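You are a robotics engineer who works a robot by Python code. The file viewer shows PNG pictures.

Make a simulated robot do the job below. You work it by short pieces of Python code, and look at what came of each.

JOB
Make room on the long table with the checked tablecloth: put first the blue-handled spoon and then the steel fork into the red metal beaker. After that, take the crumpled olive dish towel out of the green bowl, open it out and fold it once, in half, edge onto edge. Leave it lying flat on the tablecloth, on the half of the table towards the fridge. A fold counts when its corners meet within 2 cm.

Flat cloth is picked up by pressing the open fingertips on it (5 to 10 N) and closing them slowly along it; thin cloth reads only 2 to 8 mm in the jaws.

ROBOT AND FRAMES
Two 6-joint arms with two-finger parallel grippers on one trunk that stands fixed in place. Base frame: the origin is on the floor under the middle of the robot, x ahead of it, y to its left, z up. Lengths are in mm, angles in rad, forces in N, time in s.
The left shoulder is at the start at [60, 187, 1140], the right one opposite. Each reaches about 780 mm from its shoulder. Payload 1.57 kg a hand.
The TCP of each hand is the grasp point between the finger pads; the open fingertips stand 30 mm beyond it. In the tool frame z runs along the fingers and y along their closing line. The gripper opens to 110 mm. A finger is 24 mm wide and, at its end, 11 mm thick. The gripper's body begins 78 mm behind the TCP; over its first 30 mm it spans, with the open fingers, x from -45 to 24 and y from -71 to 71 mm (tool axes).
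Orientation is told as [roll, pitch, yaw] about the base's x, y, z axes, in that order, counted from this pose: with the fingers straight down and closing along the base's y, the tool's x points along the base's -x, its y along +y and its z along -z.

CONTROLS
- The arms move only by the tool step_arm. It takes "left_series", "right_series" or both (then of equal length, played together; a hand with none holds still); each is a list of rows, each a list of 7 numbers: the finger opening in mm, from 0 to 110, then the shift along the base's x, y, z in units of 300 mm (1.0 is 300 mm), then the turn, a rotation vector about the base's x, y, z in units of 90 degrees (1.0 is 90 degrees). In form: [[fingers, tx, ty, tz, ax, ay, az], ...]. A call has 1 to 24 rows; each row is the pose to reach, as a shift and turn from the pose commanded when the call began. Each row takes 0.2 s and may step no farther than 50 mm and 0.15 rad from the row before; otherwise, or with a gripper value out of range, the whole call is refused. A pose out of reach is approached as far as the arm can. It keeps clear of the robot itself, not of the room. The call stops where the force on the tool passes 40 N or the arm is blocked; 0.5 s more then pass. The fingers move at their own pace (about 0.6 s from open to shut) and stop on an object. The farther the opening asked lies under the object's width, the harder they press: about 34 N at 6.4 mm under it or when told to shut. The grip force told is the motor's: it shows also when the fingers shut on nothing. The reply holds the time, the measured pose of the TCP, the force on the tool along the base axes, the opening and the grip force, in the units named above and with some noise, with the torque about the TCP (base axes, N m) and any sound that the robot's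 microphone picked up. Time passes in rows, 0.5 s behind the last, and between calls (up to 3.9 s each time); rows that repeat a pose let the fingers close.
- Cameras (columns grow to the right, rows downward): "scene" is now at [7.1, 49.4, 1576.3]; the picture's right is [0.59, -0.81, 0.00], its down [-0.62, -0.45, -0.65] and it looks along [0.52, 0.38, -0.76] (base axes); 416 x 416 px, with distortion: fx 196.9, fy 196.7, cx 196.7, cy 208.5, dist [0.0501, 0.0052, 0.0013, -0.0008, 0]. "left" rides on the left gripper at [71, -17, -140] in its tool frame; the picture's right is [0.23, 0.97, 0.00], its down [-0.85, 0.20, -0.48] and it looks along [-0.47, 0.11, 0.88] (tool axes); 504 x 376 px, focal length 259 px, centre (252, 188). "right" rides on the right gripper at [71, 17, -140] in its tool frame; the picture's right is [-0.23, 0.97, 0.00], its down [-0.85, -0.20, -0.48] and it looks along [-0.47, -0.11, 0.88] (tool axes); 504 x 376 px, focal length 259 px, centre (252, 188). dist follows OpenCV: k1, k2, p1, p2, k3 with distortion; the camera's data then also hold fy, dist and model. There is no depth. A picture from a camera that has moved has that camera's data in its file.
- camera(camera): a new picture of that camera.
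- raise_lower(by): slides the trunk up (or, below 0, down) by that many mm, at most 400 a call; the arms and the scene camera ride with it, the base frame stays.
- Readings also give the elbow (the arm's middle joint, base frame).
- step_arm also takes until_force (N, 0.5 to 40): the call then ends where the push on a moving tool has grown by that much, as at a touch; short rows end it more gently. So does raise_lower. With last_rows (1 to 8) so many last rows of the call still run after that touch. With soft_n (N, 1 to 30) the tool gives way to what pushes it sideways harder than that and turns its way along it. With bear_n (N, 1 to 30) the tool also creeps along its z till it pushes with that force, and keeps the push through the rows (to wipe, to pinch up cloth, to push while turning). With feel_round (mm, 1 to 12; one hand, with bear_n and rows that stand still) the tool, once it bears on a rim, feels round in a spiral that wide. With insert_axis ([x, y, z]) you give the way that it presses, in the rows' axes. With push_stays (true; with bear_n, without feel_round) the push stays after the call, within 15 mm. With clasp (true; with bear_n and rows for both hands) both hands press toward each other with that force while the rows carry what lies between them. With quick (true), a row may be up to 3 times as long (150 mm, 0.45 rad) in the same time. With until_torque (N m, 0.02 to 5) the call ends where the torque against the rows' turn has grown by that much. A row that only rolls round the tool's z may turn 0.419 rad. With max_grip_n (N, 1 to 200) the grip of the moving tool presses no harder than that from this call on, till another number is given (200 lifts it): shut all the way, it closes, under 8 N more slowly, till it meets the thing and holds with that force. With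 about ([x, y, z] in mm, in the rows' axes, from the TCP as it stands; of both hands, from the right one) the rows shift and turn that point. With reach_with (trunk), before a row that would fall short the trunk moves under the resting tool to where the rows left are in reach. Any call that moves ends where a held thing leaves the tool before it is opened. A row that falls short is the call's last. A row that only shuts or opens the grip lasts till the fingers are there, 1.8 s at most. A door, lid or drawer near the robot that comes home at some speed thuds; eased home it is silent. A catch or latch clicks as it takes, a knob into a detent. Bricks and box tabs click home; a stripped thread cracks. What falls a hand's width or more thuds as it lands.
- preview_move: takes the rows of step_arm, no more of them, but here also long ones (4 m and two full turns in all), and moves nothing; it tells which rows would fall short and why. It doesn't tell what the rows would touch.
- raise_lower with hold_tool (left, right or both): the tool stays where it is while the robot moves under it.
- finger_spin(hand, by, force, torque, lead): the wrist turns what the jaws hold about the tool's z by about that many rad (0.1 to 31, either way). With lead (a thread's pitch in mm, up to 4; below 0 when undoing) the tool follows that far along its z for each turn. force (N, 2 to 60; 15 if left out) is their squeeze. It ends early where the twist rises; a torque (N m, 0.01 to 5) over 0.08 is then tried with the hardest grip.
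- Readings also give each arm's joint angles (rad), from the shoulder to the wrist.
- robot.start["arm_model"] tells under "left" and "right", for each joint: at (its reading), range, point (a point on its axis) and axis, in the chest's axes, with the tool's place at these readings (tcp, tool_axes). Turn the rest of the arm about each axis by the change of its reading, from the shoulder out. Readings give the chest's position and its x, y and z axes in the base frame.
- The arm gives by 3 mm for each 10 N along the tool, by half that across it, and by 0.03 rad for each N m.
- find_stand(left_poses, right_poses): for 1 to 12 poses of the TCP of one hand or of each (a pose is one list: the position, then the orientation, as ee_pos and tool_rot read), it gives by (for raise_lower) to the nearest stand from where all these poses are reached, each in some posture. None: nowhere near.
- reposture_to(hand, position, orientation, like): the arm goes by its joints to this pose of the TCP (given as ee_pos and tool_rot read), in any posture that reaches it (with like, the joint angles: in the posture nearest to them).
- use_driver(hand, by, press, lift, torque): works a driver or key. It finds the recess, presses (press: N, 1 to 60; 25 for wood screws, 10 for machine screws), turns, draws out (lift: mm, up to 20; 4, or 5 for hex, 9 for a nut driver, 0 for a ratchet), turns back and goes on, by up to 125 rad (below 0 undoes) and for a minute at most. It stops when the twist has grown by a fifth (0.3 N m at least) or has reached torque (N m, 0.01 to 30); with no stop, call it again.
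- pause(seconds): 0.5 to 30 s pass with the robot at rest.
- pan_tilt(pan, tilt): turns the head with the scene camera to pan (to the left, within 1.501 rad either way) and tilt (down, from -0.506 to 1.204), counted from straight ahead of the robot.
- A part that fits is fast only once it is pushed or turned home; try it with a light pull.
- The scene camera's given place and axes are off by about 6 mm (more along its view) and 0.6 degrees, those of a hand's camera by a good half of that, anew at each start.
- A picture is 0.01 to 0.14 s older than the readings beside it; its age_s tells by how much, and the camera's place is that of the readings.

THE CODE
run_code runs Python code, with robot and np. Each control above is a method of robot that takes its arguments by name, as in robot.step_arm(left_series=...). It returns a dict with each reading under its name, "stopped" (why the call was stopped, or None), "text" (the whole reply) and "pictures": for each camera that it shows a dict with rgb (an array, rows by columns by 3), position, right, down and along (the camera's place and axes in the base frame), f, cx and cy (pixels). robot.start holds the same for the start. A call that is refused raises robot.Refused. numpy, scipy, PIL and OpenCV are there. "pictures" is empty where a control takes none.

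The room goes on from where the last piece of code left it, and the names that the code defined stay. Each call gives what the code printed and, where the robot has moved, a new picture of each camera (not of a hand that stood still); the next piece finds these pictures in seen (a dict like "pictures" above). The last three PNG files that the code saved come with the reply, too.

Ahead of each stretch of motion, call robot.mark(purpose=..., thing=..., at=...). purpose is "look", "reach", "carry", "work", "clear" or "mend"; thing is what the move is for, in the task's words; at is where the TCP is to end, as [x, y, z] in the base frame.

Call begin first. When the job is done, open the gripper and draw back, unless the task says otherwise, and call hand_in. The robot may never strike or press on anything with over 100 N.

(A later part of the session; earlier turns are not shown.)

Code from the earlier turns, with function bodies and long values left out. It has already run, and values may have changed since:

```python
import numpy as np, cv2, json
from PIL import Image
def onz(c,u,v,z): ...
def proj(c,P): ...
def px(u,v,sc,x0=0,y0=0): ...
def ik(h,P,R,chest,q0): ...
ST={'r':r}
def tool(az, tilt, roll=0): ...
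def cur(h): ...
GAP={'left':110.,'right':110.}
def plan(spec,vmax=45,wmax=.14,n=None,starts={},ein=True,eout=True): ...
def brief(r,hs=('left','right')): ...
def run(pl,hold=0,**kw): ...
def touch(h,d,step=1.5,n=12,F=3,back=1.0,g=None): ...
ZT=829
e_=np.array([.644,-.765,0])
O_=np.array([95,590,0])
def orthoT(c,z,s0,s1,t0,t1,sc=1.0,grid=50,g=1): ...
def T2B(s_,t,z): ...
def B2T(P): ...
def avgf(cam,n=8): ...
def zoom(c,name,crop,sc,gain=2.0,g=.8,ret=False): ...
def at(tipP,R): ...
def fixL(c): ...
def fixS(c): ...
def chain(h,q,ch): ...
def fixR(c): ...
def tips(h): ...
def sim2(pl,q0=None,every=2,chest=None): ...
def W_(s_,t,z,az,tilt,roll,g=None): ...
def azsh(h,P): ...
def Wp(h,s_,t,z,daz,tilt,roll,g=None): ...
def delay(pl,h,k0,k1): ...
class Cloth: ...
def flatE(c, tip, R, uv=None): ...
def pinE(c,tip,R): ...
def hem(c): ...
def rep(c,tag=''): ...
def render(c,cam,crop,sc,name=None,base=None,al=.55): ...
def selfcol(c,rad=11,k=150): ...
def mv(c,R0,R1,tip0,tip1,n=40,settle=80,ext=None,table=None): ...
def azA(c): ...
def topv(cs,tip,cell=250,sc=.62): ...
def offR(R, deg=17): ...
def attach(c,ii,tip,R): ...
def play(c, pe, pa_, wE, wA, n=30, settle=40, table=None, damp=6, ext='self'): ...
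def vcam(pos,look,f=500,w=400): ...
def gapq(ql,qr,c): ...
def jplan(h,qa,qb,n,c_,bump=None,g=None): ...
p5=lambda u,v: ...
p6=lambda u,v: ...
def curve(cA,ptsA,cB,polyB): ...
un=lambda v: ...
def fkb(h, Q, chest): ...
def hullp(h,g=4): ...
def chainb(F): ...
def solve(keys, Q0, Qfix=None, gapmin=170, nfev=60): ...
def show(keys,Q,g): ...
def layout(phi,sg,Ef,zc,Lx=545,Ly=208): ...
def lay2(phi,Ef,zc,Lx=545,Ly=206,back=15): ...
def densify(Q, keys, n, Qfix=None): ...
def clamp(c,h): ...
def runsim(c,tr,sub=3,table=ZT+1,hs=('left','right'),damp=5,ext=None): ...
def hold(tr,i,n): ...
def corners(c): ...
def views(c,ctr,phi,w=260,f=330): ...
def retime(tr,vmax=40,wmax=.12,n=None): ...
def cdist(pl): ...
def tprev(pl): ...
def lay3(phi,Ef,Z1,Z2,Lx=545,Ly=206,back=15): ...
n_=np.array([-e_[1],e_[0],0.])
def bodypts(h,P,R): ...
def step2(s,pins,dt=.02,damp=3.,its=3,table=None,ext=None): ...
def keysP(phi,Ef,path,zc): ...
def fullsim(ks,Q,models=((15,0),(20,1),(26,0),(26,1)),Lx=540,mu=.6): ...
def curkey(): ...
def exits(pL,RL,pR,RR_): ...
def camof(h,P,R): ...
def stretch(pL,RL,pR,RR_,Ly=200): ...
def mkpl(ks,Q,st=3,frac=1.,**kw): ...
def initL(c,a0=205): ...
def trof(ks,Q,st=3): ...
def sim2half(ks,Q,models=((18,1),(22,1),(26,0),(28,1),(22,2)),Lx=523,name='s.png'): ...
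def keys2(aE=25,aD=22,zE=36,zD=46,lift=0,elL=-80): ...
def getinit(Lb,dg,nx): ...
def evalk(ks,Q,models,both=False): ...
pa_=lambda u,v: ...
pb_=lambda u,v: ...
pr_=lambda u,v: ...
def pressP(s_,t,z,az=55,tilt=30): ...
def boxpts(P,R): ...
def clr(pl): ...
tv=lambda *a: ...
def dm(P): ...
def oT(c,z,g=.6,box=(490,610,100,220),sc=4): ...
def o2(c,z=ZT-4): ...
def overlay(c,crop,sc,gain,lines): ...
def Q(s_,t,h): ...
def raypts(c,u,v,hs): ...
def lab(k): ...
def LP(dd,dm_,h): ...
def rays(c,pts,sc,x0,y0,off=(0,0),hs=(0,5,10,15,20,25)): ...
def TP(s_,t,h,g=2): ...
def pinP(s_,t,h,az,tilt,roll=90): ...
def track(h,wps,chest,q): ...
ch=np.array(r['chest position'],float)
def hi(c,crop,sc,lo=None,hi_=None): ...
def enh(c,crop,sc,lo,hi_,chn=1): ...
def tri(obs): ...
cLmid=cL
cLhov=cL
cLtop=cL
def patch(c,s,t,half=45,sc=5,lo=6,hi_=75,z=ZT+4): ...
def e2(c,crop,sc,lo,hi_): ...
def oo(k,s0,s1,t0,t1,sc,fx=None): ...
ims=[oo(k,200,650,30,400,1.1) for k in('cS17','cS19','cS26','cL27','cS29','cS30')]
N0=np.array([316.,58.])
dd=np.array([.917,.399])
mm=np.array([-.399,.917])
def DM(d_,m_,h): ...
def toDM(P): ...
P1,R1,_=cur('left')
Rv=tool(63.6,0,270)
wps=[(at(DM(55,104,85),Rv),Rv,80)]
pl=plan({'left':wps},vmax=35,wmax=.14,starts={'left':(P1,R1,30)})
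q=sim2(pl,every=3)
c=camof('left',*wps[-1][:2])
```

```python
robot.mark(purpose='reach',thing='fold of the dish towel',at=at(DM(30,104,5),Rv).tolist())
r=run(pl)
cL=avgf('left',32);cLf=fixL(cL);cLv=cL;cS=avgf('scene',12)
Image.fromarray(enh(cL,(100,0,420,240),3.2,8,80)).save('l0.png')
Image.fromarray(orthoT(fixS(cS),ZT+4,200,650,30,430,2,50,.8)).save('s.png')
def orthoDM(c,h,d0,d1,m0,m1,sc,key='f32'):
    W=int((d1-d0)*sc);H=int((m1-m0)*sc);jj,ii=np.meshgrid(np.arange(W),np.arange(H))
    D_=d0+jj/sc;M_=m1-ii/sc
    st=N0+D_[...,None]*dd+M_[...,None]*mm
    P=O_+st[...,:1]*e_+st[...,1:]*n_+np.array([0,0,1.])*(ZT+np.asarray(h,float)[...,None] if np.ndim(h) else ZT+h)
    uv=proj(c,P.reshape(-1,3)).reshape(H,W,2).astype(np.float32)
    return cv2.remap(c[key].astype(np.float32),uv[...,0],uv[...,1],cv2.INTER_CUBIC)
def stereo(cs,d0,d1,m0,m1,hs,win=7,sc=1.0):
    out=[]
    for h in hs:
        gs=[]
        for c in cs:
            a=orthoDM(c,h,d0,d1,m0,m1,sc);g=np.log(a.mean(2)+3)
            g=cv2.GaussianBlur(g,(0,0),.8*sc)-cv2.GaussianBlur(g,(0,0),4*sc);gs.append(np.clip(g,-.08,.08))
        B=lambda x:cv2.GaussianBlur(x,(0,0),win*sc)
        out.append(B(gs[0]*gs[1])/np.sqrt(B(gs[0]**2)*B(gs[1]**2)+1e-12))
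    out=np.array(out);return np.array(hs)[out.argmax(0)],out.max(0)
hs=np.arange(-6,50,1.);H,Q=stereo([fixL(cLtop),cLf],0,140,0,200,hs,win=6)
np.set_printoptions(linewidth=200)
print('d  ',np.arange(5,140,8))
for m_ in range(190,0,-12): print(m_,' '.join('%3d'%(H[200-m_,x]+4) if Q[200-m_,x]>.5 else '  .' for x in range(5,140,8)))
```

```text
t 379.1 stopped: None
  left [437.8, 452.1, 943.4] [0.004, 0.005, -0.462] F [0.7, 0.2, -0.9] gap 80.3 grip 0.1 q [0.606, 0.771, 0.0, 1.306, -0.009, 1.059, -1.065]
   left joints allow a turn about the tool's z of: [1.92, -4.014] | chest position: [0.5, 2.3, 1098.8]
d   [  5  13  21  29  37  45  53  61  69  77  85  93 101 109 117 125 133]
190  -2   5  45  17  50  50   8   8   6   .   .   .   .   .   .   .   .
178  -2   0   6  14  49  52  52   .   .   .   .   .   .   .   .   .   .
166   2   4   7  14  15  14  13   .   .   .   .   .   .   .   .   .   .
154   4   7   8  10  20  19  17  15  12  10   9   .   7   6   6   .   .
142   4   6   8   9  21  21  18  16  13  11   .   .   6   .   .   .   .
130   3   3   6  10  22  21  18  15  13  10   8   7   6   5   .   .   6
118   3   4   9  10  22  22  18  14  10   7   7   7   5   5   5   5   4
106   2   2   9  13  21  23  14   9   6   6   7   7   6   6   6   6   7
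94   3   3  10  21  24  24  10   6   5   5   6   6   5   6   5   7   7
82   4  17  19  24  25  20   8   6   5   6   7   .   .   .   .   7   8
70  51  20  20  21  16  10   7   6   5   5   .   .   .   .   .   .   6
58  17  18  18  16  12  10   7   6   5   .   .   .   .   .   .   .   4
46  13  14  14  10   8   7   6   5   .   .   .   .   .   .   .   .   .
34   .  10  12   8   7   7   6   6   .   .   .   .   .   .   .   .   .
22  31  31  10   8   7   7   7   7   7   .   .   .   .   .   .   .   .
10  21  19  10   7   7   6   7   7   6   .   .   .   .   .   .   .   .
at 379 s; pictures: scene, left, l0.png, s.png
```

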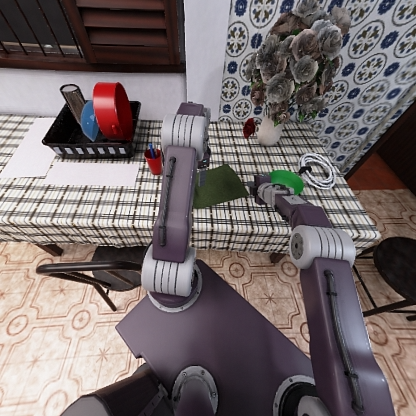

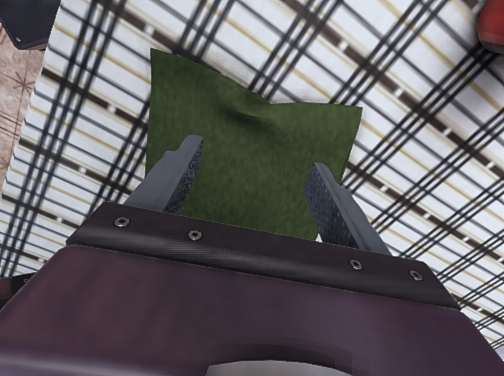

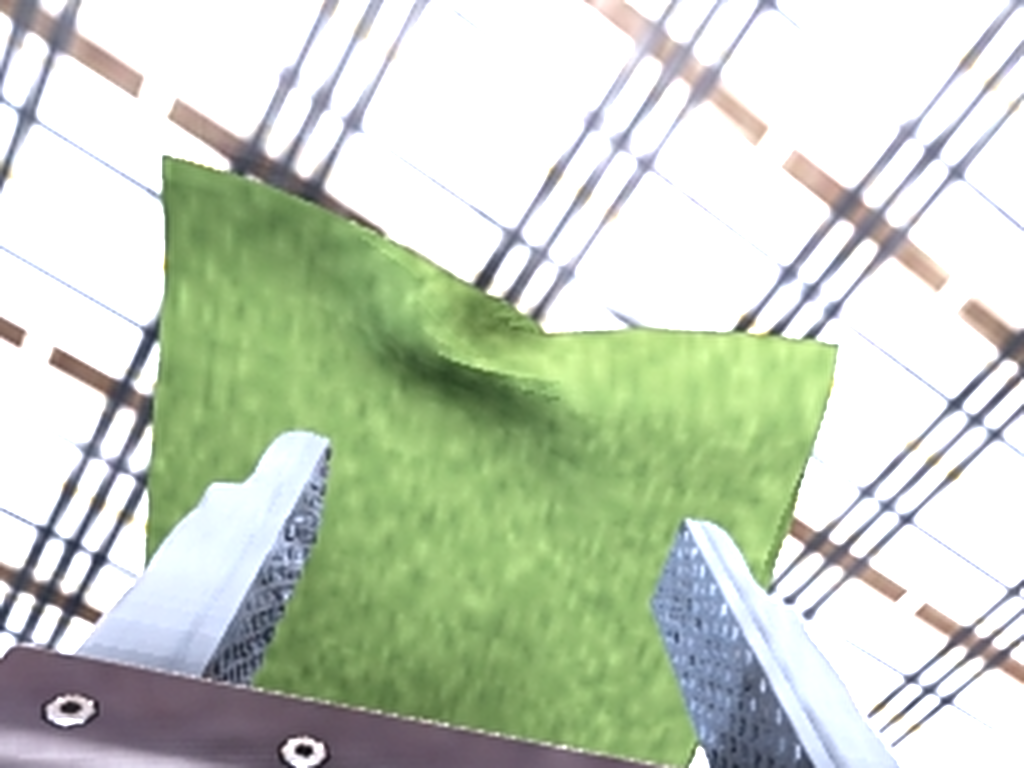

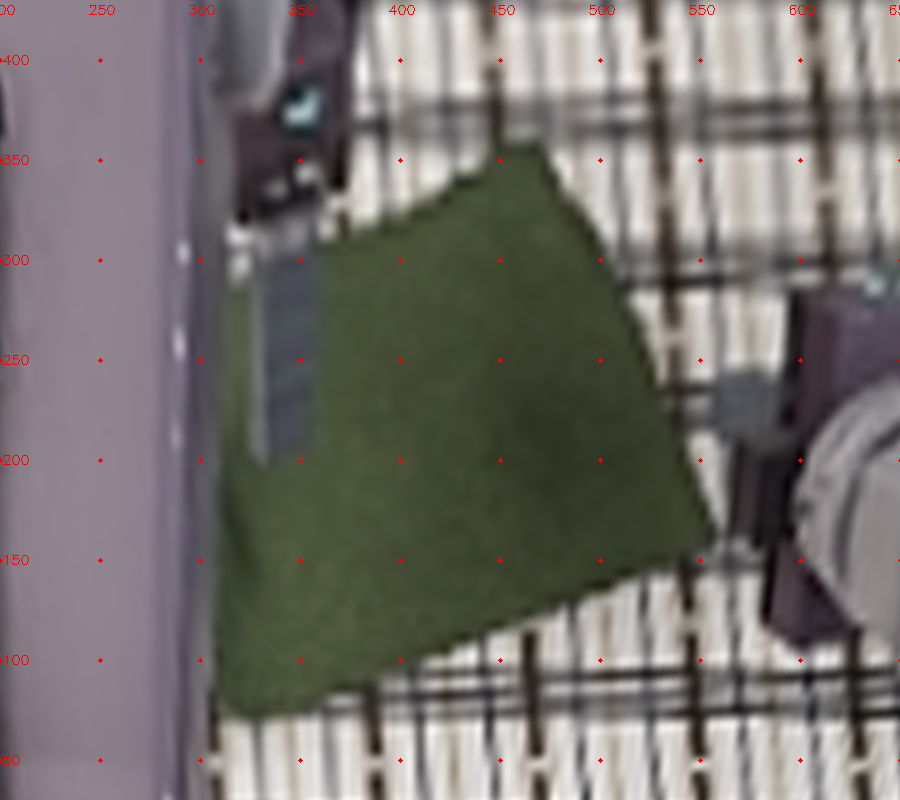

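```python
P1,R1,_=cur('left')
wps=[(at(DM(56,104,35),Rv),Rv,104),(at(DM(50,104,10),Rv),Rv,104)]
pl=plan({'left':wps},vmax=25,starts={'left':(P1,R1,80)})
r=run(pl)
r=touch('left',tv(-.3*.917,-.3*.399,-1),step=1.2,n=10,F=3)
print(toDM(tips('left')))
cRa=avgf('right',8)
dv=tv(-.917,-.399,0)
P1=cur('left')[0]
robot.mark(purpose='work',thing='upper layer of the dish towel',at=(P1+20*dv).tolist())
rows=[[104,*(dv*x/300),0,0,0] for x in(2,6,11,16,19,20)]
r=robot.step_arm(left_series=[list(map(float,x)) for x in rows],bear_n=3);ST['r']=r;brief(r,['left'])
print(toDM(tips('left')))
cR=avgf('right',16);cL=avgf('left',10);cS=avgf('scene',12)
Image.fromarray(np.hstack([enh(cRa,(180,110,350,250),4.5,6,80),enh(cR,(180,110,350,250),4.5,6,80)])).save('r.png')
Image.fromarray(enh(cL,(40,0,460,260),2.4,8,80)).save('l0.png')
Image.fromarray(orthoT(fixS(cS),ZT+4,200,650,30,430,2,50,.8)).save('s.png')
```

```text
t 380.6 stopped: None
  left [434.8, 458.7, 868.4] [0.002, -0.003, -0.464] F [-0.6, 1.1, 0.1] gap 103.9 grip 0.1 q [0.625, 0.904, 0.0, 1.37, 0.0, 0.862, -1.089]
   left joints allow a turn about the tool's z of: [1.92, -4.014] | chest position: [0.6, 2.3, 1098.8]
t 382.8 stopped: stopped in row 9 (left hand): the force on the tool changed by as much as was asked; the commanded pose now lies on the row's line, as far along as the tool got
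  left [432.3, 458.0, 863.7] [0.002, -0.003, -0.464] F [0.5, 0.2, 1.0] gap 103.9 grip 0.1 q [0.628, 0.915, 0.0, 1.375, 0.002, 0.846, -1.094]
   left joints allow a turn about the tool's z of: [1.92, -4.014] | chest position: [0.5, 2.0, 1098.8] | stopped in row 9 (left hand): the force on the tool changed by as much as was asked; the commanded pose now lies on the row's line, as far along as the tool got
[ 48.0042759  104.66072207   4.700195  ]
t 384.5 stopped: None
  left [415.2, 466.3, 862.5] [0.002, -0.006, -0.464] F [2.5, 0.6, 3.5] gap 103.9 grip 0.1 q [0.668, 0.887, 0.0, 1.436, 0.003, 0.812, -1.134]
   left joints allow a turn about the tool's z of: [1.745, -4.014] | chest position: [3.2, 1.5, 1099.0]
[ 29.08663057 104.4936323    3.5006    ]
at 384 s; pictures: scene, left, r.png, l0.png, s.png
```

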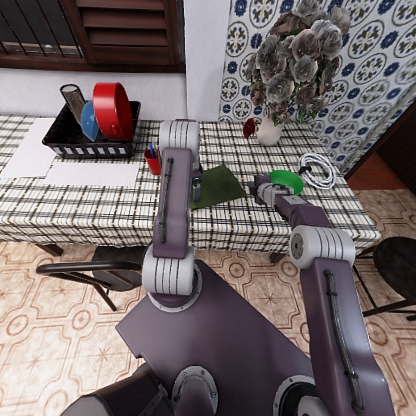

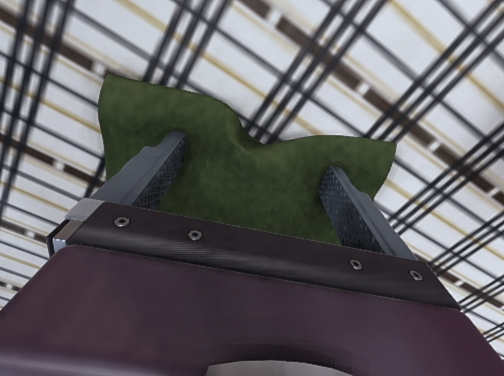

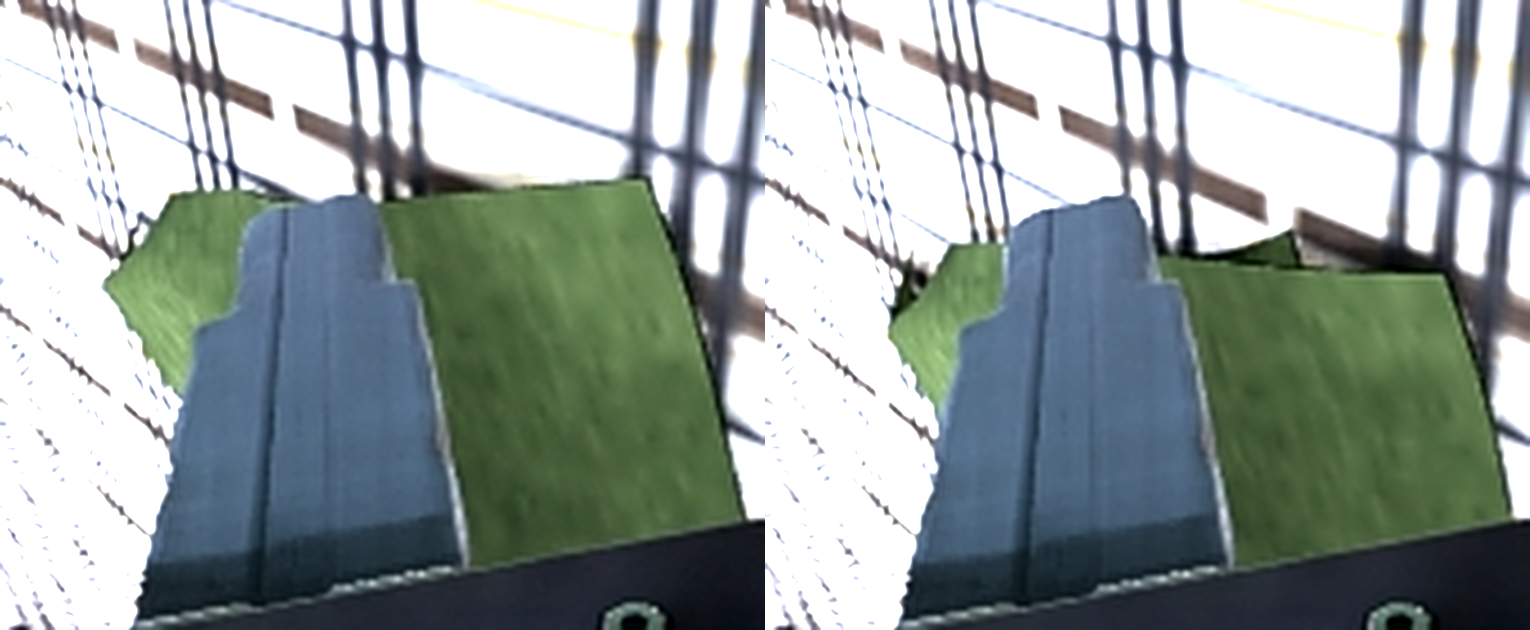

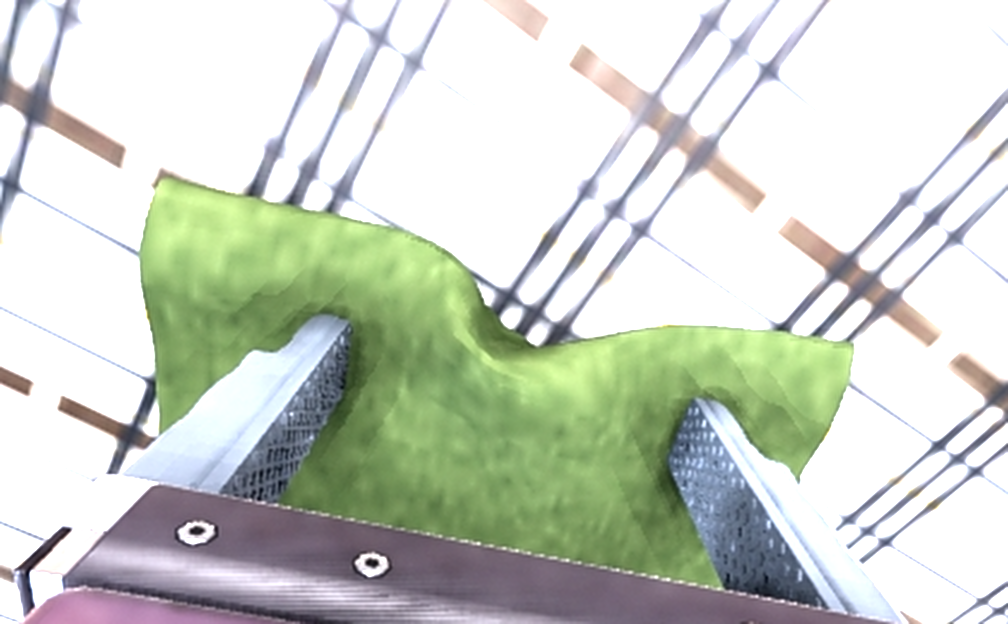

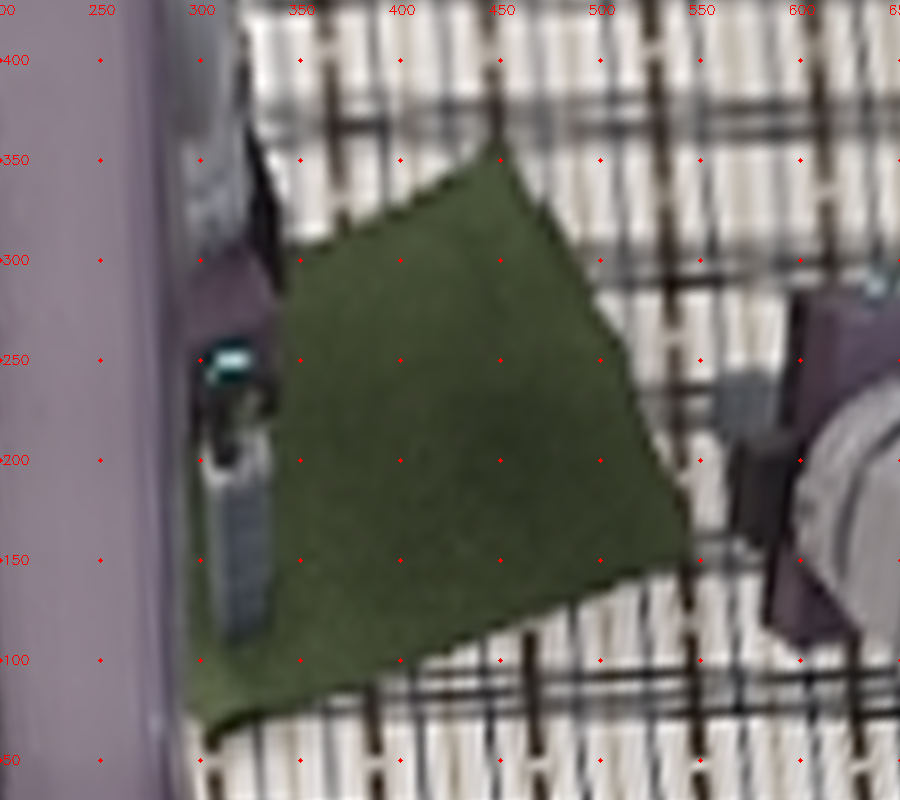

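```python
cR=avgf('right',32);cRf=fixR(cR);cS=avgf('scene',24);cSf=fixS(cS)
Image.fromarray(enh(cR,(195,140,345,215),7,3,55)).save('r.png')
def raysDM(c,pts,sc,x0,y0,off=(0,0),hs=(0,5,10,15,20,25)):
    for nm,(u,v) in pts.items():
        uu,vv=px(u,v,sc,x0,y0)
        print(nm,[tuple(toDM(onz(c,uu,vv,ZT-4+h)+tv(off[0],off[1],0))[:2].round().astype(int).tolist()) for h in hs])
raysDM(cRf,dict(A=(532,230),E=(682,275),D=(123,328),C=(148,260),b1=(188,243),l1=(440,255),u1=(440,262)),4.5,180,110,off=(3,-2))
zoom(cS,'s0.png',(205,150,260,215),14,gain=1.5)
```

```text
A [(260, 31), (262, 25), (265, 19), (267, 13), (269, 7), (271, 1)]
E [(252, -2), (255, -7), (257, -12), (260, -16), (262, -21), (264, -26)]
D [(221, 264), (224, 250), (228, 236), (231, 222), (235, 207), (238, 193)]
C [(249, 216), (252, 204), (254, 191), (257, 179), (259, 166), (262, 154)]
b1 [(256, 182), (258, 170), (260, 159), (262, 148), (265, 136), (267, 125)]
l1 [(254, 61), (257, 55), (259, 48), (262, 41), (264, 34), (266, 27)]
u1 [(253, 62), (255, 55), (258, 48), (260, 41), (262, 34), (265, 27)]
at 384 s; pictures: r.png, s0.png
```

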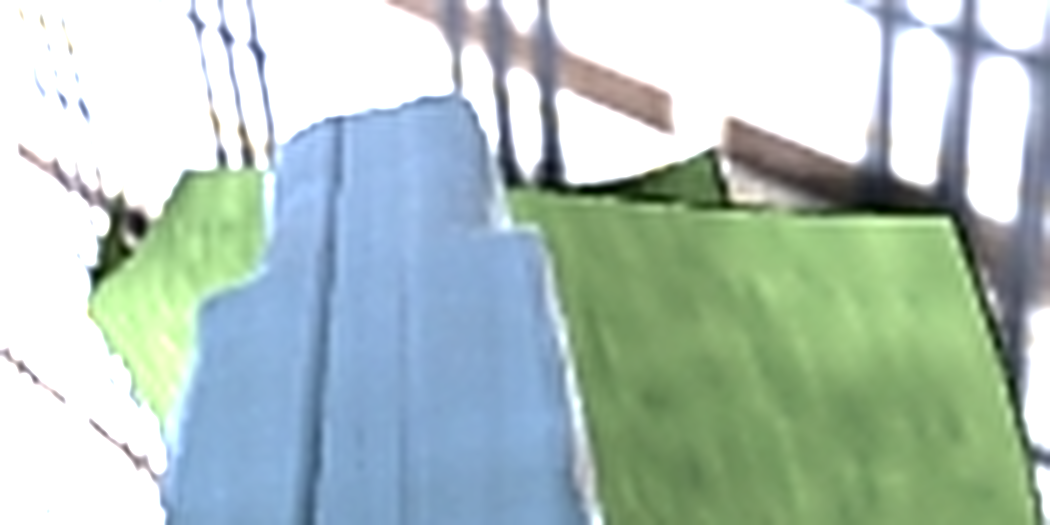

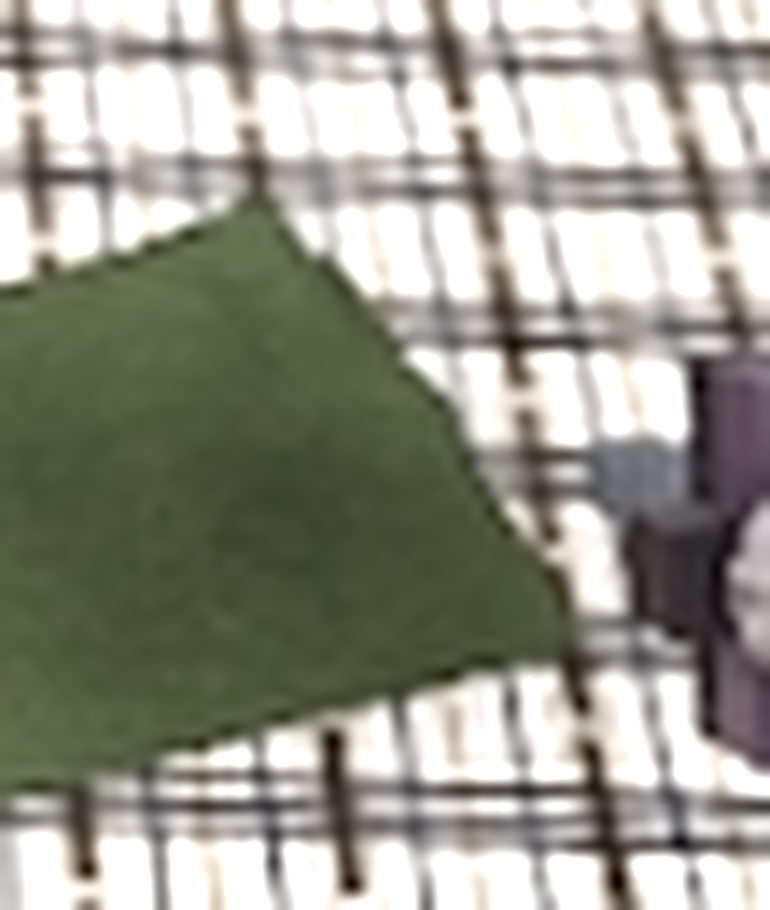

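```python
cL=avgf('left',16);cLf=fixL(cL)
def showDM(c,h,d0,d1,m0,m1,sc,lo=6,hi_=90,grid=25):
    a=orthoDM(c,h,d0,d1,m0,m1,sc);im=(255*np.clip((a-lo)/(hi_-lo),0,1)).astype(np.uint8).copy()
    for m_ in range(int(np.ceil(m0/grid))*grid,int(m1)+1,grid):
        cv2.putText(im,str(m_),(2,int((m1-m_)*sc)+4),0,.42,(255,0,0),1)
        for d_ in range(int(np.ceil(d0/grid))*grid,int(d1)+1,grid): cv2.circle(im,(int((d_-d0)*sc),int((m1-m_)*sc)),2,(255,0,0),-1)
    for d_ in range(int(np.ceil(d0/grid))*grid,int(d1)+1,grid): cv2.putText(im,str(d_),(int((d_-d0)*sc)-12,12),0,.42,(255,0,0),1)
    return im
Image.fromarray(np.hstack([showDM(fixL(cLv),6,-50,110,-30,230,3.5),showDM(cLf,6,-50,110,-30,230,3.5)])).save('l.png')
print(toDM(cLv['position']),toDM(cL['position']))
hs=np.arange(-6,50,1.)
H,Q=stereo([fixL(cLmid),fixL(cLhov)],20,300,20,230,hs,win=6)
print('d  ',' '.join('%3d'%(x+20) for x in range(5,280,12)))
for m_ in range(220,20,-12): print('%3d'%m_,' '.join('%3d'%(H[230-m_,x]+4) if Q[230-m_,x]>.55 else '  .' for x in range(5,280,12)))
```

```text
[-13.9962298  84.9292276 256.3      ] [-41.2256929  87.1573213 175.6      ]
code284:18: RuntimeWarning: invalid value encountered in log
  a=orthoDM(c,h,d0,d1,m0,m1,sc);g=np.log(a.mean(2)+3)
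d    25  37  49  61  73  85  97 109 121 133 145 157 169 181 193 205 217 229 241 253 265 277 289
220   .   .   .   .   .   .   .   .   .   .   .   .   .   .   .   .   .   .   .   .   .   .   .
208   .   .   .   .   .   .   .   .   .   .   .   .   .   .   .   .   .   .   .   .   .   .   .
196   .   .   .   .   .   .   .   .   .   .   .   .   .   .   .   .   .   .   .   .   .   .   .
184   .   .   .   .   .   .   .   .   .   .   .   .   .   .   .   .   .   .   .   .   .   .   .
172   .   .   .   .   .   .   .   .   .   .   .   .   .   .   .   .   .   .   .   .   .   .   .
160   .   .   .   .   .   .   .   .   .   .   .   .   .   .   .   .   .   .   .   .   .   .   .
148   .   .   .   .   .   .   .   .   .   .   .   .   .   .   .   .   .   .   .   .   .   .   .
136   .   .   .   .   .   .   .   .   .   .   .   .   .   .   .   .   .   .   .   .   .   .   .
124   .   .   .   .   .   .   .   .   .   .   .   .   .   .   .   .   .   .   .   .   .   .   .
112   .   .   .   .  14   .   .   .   .   .   .   .   .   .   .   .   .   .   .   .   .   .   .
100  27   .   .  17  15   .   .   .   .   .   .   .   .   .   .   .   .   .   .   .   .   .   .
 88   .   .   .   .   .   .   .   .   .   .   .   .   .   .   .   .   .   .   .   .   .   .   .
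 76   0   6   .   .   .   .   .   .   .   .   .   .   .   .   .   .   .   .   .   .   .   .   .
 64   .   .   .   .   .   .   .   .   .   .   .   .   .   .   .   .   .   .   .   .   .   .   .
 52   .   .   .   .   .   .   .   .   .   .   .   .   .   .   .   .   .   .   .   .   .   .   .
 40   .   .   .   .   .   .   .   .   .   .   .   .   .   .   .   .   .   .   .   .   .   .   .
 28   .   .   .   .   .   .   .   .   .   .   .   .   .   .   .   .   .   .   .   .   .   .   .
at 384 s; pictures: l.png
```

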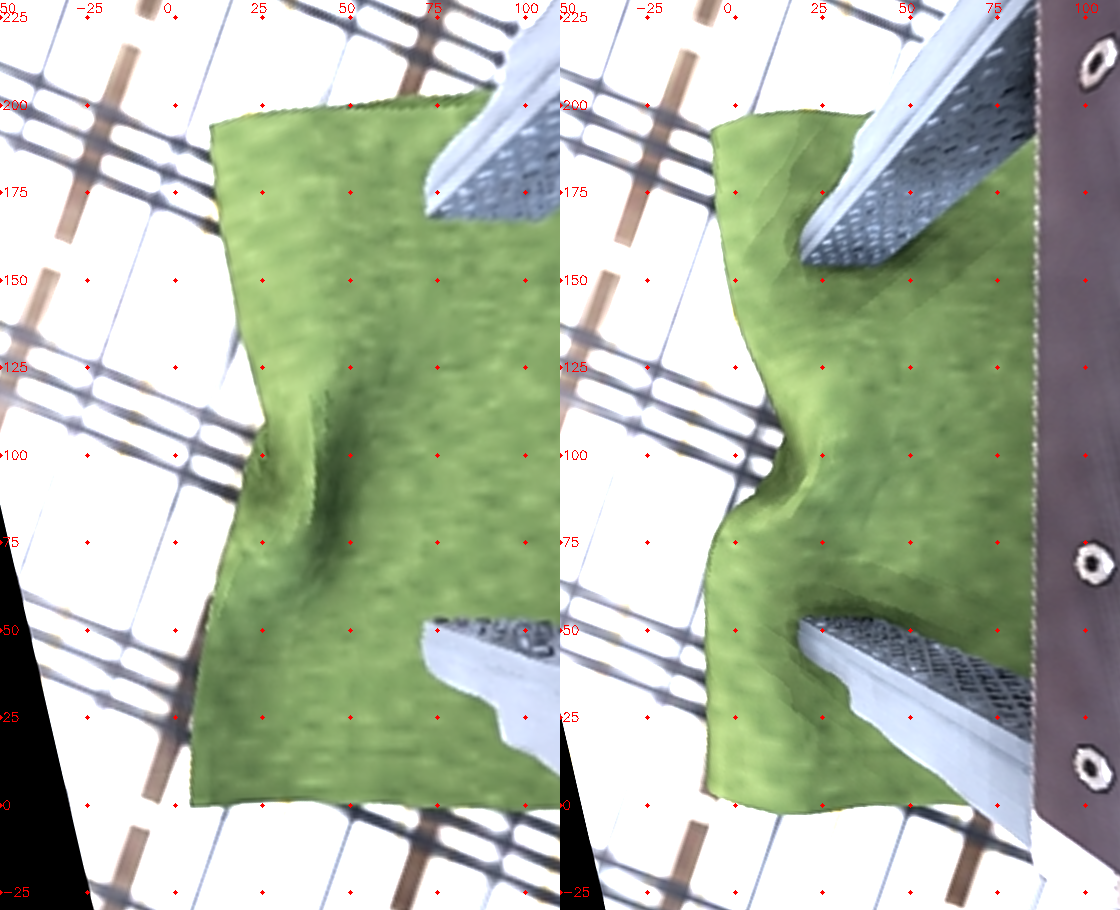

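```python
def withf(c):
    c=dict(c)
    if 'f32' not in c: c['f32']=c['rgb'].astype(np.float32)
    return c
def bp(a,sc,lo=.9,hi_=4):
    g=np.log(np.maximum(a.mean(2),0)+3);g=cv2.GaussianBlur(g,(0,0),lo*sc)-cv2.GaussianBlur(g,(0,0),hi_*sc);return np.clip(g,-.07,.07).astype(np.float32)
sc=2
views={k:withf(fixL(globals()[k])) for k in('L18','cL4','L16','L19','cLmid','cLtop','cL27')}
ims={k:orthoDM(c,5,-20,320,-30,260,sc) for k,c in views.items()}
B_={k:bp(v,sc) for k,v in ims.items()}
def vis(b): return np.clip(128+b*2200,0,255).astype(np.uint8)
Image.fromarray(np.vstack([np.hstack([vis(B_['L18']),vis(B_['cL4'])]),np.hstack([vis(B_['cLmid']),vis(B_['cLtop'])])])).save('a.png')
def match(ka,kb,d_,m_,half=20,rng=50):
    A=B_[ka];Bm=B_[kb];x=int((d_+20)*sc);y=int((260-m_)*sc);h=half*sc;best=(-1,)
    for ang in range(-12,13,2):
        M=cv2.getRotationMatrix2D((x,y),ang,1);T=cv2.warpAffine(A,M,A.shape[::-1])[y-h:y+h,x-h:x+h]
        y0=max(0,y-h-rng*sc);x0=max(0,x-h-rng*sc)
        S=cv2.matchTemplate(Bm[y0:y+h+rng*sc,x0:x+h+rng*sc],T,cv2.TM_CCOEFF_NORMED);_,v,_,loc=cv2.minMaxLoc(S)
        if v>best[0]: best=(round(v,2),ang,((loc[0]+x0+h)/sc-20,260-(loc[1]+y0+h)/sc))
    return best
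for kb in('L18','cL4','cLmid'):
    print(kb)
    for p in((120,160),(160,165),(200,165),(225,175),(235,130),(200,120),(60,160)):
        print('  ',p,match('cLtop',kb,*p))
```

```text
L18
   (120, 160) (0.84, 0, (116.0, 149.5))
   (160, 165) (0.87, -2, (156.0, 156.0))
   (200, 165) (0.82, -6, (194.0, 151.5))
   (225, 175) (0.68, -2, (219.5, 160.5))
   (235, 130) (0.4, 2, (224.0, 123.0))
   (200, 120) (0.59, 2, (191.5, 106.5))
   (60, 160) (0.82, -6, (55.0, 152.5))
cL4
   (120, 160) (0.83, 0, (117.5, 151.0))
   (160, 165) (0.9, -4, (155.5, 156.0))
   (200, 165) (0.89, -4, (194.5, 152.0))
   (225, 175) (0.74, -2, (219.5, 161.0))
   (235, 130) (0.42, -4, (223.0, 120.5))
   (200, 120) (0.54, 2, (192.0, 109.0))
   (60, 160) (0.38, -12, (108.5, 114.5))
cLmid
   (120, 160) (0.88, -2, (150.0, 177.5))
   (160, 165) (0.87, 0, (190.0, 181.0))
   (200, 165) (0.8, -8, (227.5, 178.5))
   (225, 175) (0.75, 0, (253.5, 186.5))
   (235, 130) (0.32, 10, (265.0, 145.0))
   (200, 120) (0.33, 12, (171.0, 108.5))
   (60, 160) (0.86, 0, (89.0, 177.0))
at 384 s; pictures: a.png
```

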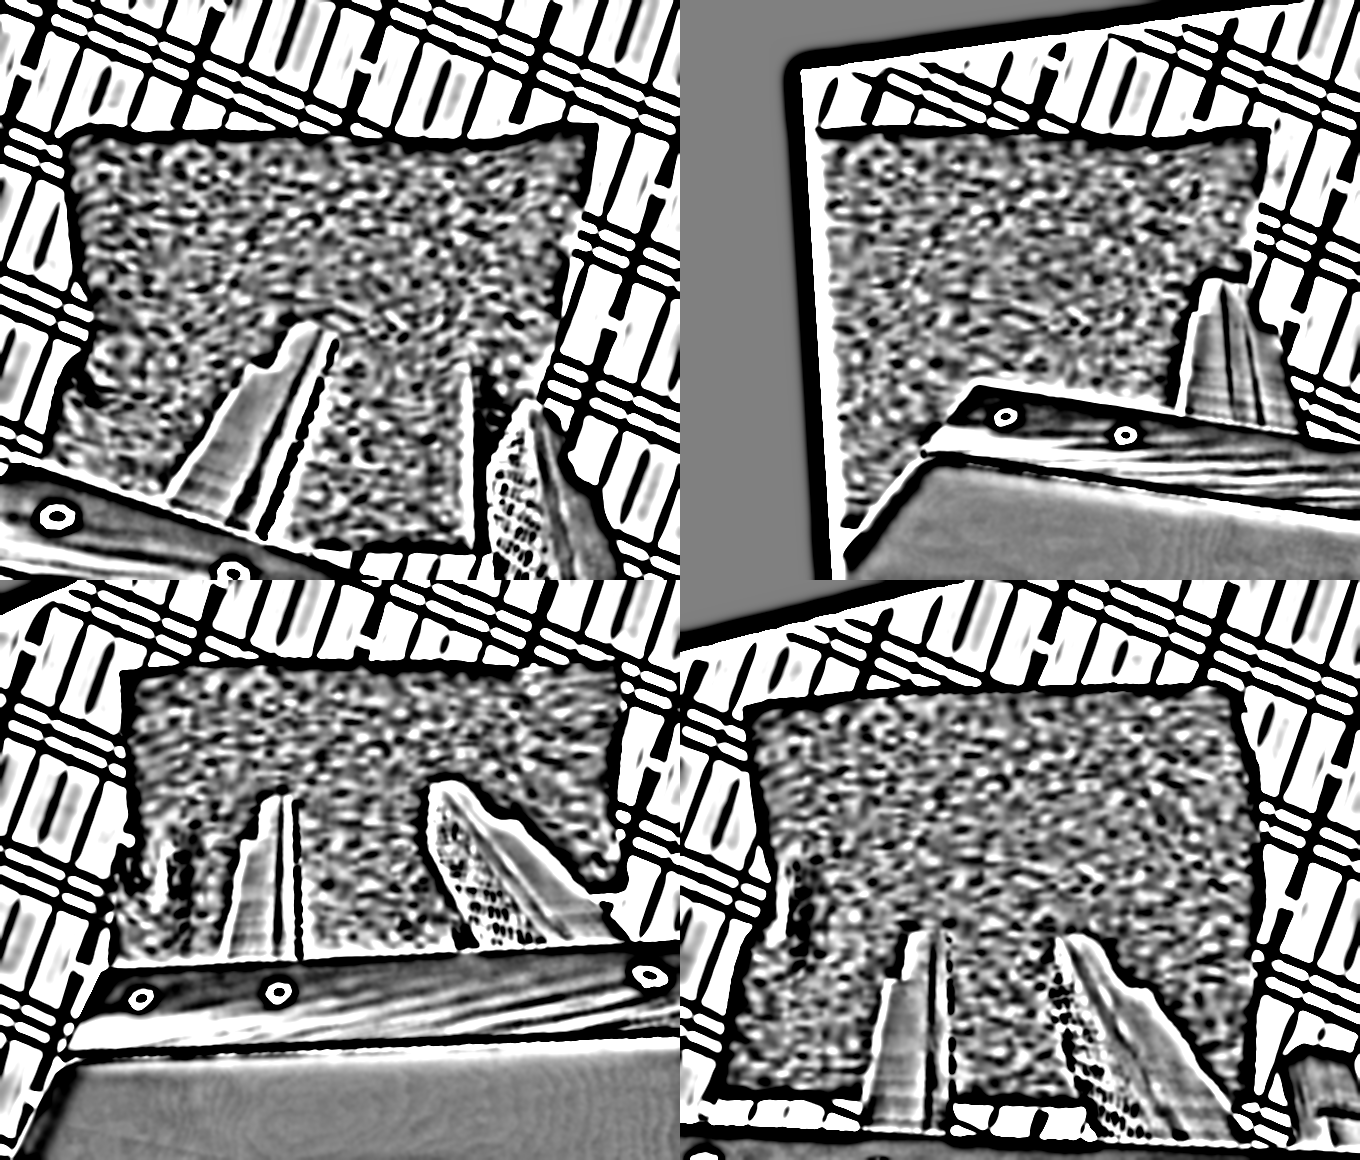

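```python
def panel(k,cd,cm,lo=None):
    c=views[k] if k in views else withf(fixL(globals()[k]))
    a=orthoDM(c,5,cd-40,cd+70,cm-70,cm+50,4.5)
    g=a[...,1];ref=np.median(g[int(40*4.5):int(70*4.5),int(20*4.5):int(50*4.5)])
    im=(255*np.clip((a-ref*.45)/(ref*.95),0,1)).astype(np.uint8).copy()
    cv2.circle(im,(int(40*4.5),int(50*4.5)),3,(255,0,0),-1);cv2.putText(im,k,(5,20),0,.7,(255,0,0),2);return im
ims=[panel('L18',219.5,160.5),panel('cL4',219.5,161),panel('L16',219.5,155),panel('cLmid',253.5,186.5),panel('cLtop',225,175),panel('cL5',219.5,161)]
Image.fromarray(np.vstack([np.hstack(ims[:3]),np.hstack(ims[3:])])).save('a.png')
for k in('L18','cL4','L16','cL5'): print(k,toDM(globals()[k]['position']).round())
```

```text
L18 [141. -39. 347.]
cL4 [229.  78. 233.]
L16 [246. 127. 284.]
cL5 [229.  80. 195.]
at 384 s; pictures: a.png
```

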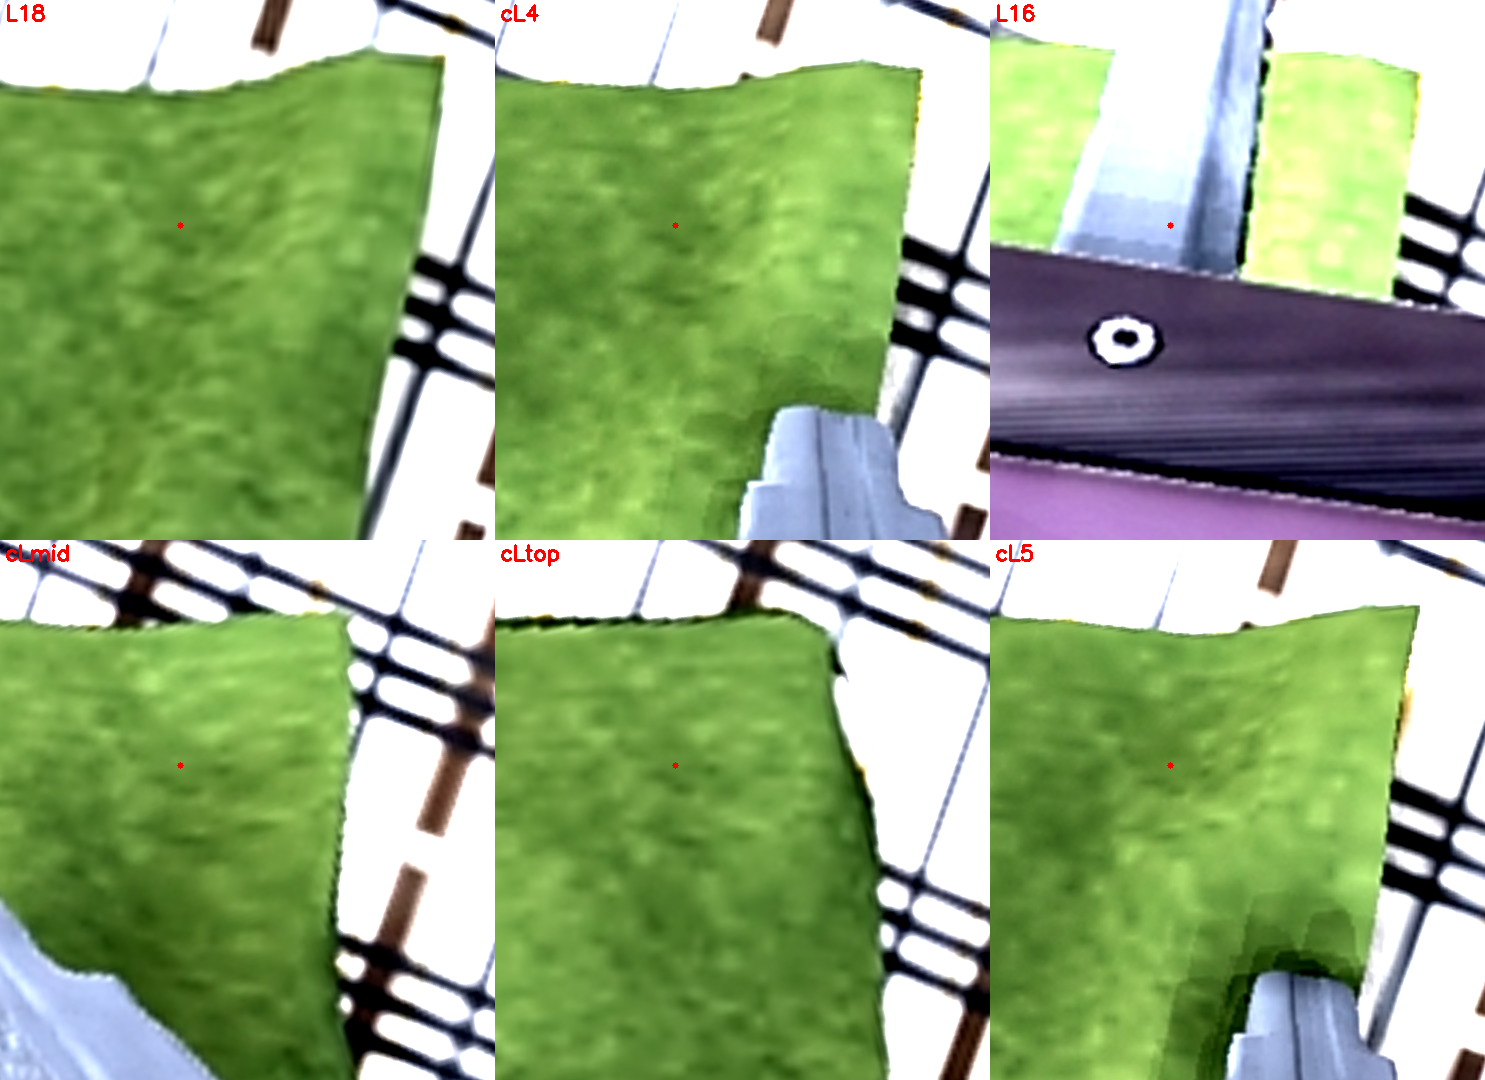

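```python
def pinDM(d_,m_,h,az=53,tilt=52,roll=90):
    p=N0+d_*dd+m_*mm;return pinP(p[0],p[1],h,az,tilt,roll)
def lowpt(h):
    P,R,g=cur(h);c=[P+R@[x,y,30] for x in(-12,0,12) for y in(-11-g/2,0,11+g/2)];z=np.array([p[2] for p in c])
    return toDM(np.mean([p for p in c if p[2]<z.min()+1.2],0)).round(1)
dB=tv(*dd,0);mB=tv(*mm,0)
P2,R2,_=cur('right');print(lowpt('right'))
Pa,Ra_=pinDM(234,3,9)
pl=plan({'right':[(Pa+[0,0,12],Ra_,0),(Pa,Ra_,0)]},vmax=18,starts={'right':(P2,R2,0)})
print(tprev(pl));sim2(pl,every=5)
robot.mark(purpose='mend',thing='upper near corner of the dish towel',at=(Pa-[0,0,7]-22*dB).tolist())
r=run(pl)
r=touch('right',[0,0,-1],step=1.2,n=12,F=2);print(lowpt('right'))
cR=avgf('right',12)
Image.fromarray(enh(cR,(170,70,370,240),5,4,70)).save('r.png')
```

```text
[274.1  18.7  36.2]
every row is in reach
0 L [302. 166. 835.] [ 0.67  0.89  1.44  0.    0.81 -1.13] 0 | R [558. 191. 874.] [-0.63  1.25  0.94 -1.77 -0.24  0.02] 0 | sep 261 gap 276
5 L [302. 166. 835.] [ 0.67  0.89  1.44  0.    0.81 -1.13] 0 | R [528. 161. 851.] [-0.7   1.19  1.18 -0.99 -0.22 -0.73] 0 | sep 227 gap 254
6 L [302. 166. 835.] [ 0.67  0.89  1.44  0.    0.81 -1.13] 0 | R [528. 161. 847.] [-0.7   1.2   1.17 -0.97 -0.22 -0.76] 0 | sep 226 gap 254
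t 386.1 stopped: None
  right [543.1, 270.9, 866.6] [-0.909, -0.001, 2.496] F [0.4, 0.3, -0.4] gap 0.0 grip 26.2 q [-0.693, 1.194, 0.0, 1.182, -0.953, -0.225, -0.775]
   right joints allow a turn about the tool's z of: [3.84, -2.269] | chest position: [3.1, 1.7, 1099.0]
t 388.4 stopped: stopped in row 9 (right hand): the force on the tool changed by as much as was asked; the commanded pose now lies on the row's line, as far along as the tool got
  right [543.4, 272.2, 857.5] [-0.909, -0.001, 2.496] F [0.6, -0.3, 0.7] gap 0.0 grip 26.6 q [-0.691, 1.215, 0.0, 1.169, -0.918, -0.232, -0.812]
   right joints allow a turn about the tool's z of: [3.84, -2.269] | chest position: [2.8, 1.8, 1099.0] | stopped in row 9 (right hand): the force on the tool changed by as much as was asked; the commanded pose now lies on the row's line, as far along as the tool got
[233.1   4.2   1.4]
at 388 s; pictures: scene, right, r.png
```

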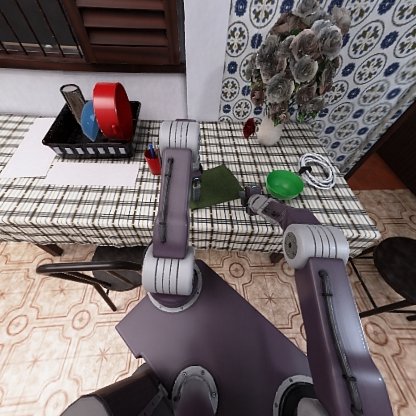

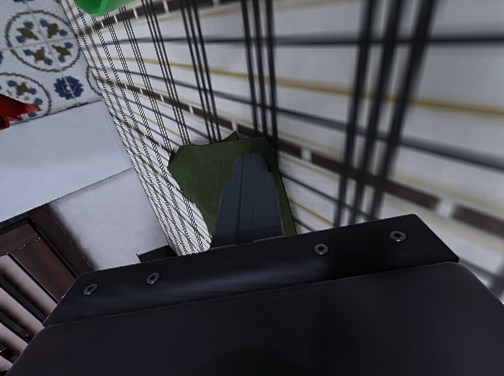

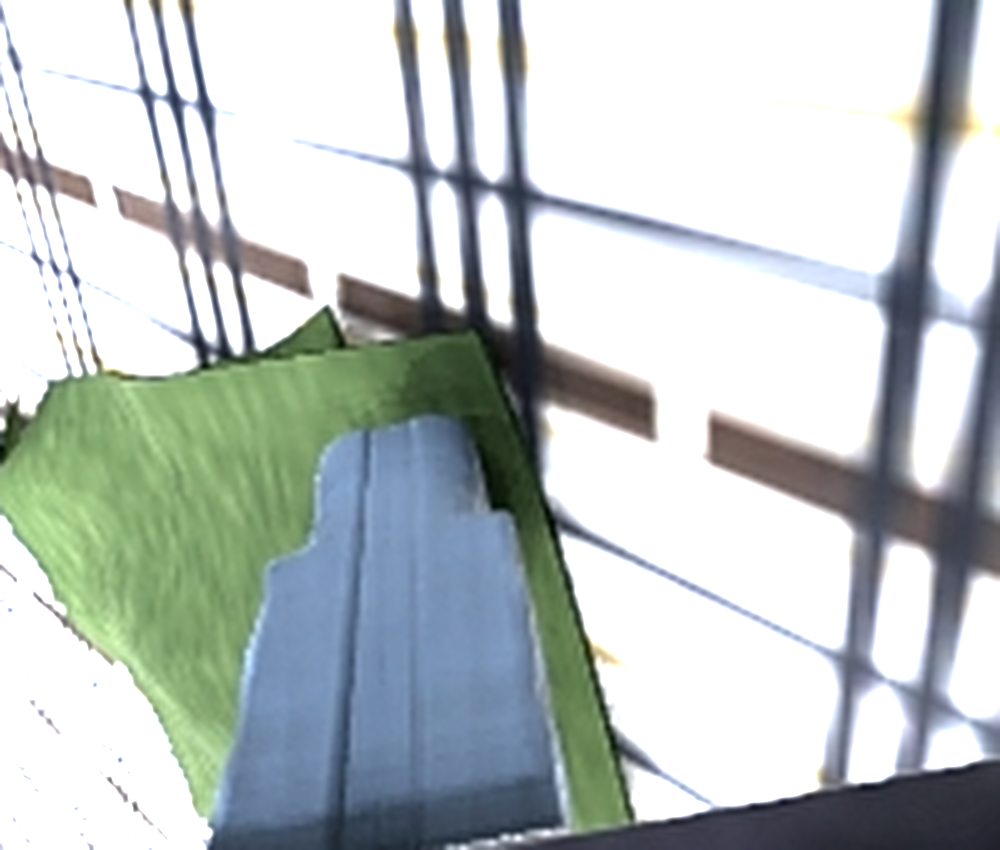

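```python
cRb=cR
def slide(h,v,dz=-0.7,n=6,g=None,**kw):
    g=GAP[h] if g is None else g
    t=[.5-.5*np.cos(np.pi*(i+1)/n) for i in range(n)]
    rows=[[g,*((np.array(v)*x+np.array([0,0,dz]))/300),0,0,0] for x in t]
    r=robot.step_arm(**{h+'_series':[list(map(float,x)) for x in rows]},**kw);ST['r']=r;brief(r,[h]);print('low',lowpt(h));return r
r=slide('right',-22*dB,dz=-.8)
cR=avgf('right',24);cRf=fixR(cR);cS=avgf('scene',12)
Image.fromarray(enh(cR,(150,80,320,220),6,4,70)).save('r.png')
Image.fromarray(orthoT(fixS(cS),ZT+4,200,650,30,430,2,50,.8)).save('s.png')
```

```text
t 389.9 stopped: None
  right [524.7, 280.5, 857.9] [-0.911, 0.002, 2.496] F [0.6, -2.0, 2.6] gap 0.0 grip 26.3 q [-0.735, 1.19, 0.0, 1.234, -0.675, -0.239, -1.028]
   right joints allow a turn about the tool's z of: [4.014, -1.92] | chest position: [2.8, 1.6, 1099.0]
low [212.8   3.3   1.8]
at 390 s; pictures: scene, right, r.png, s.png
```

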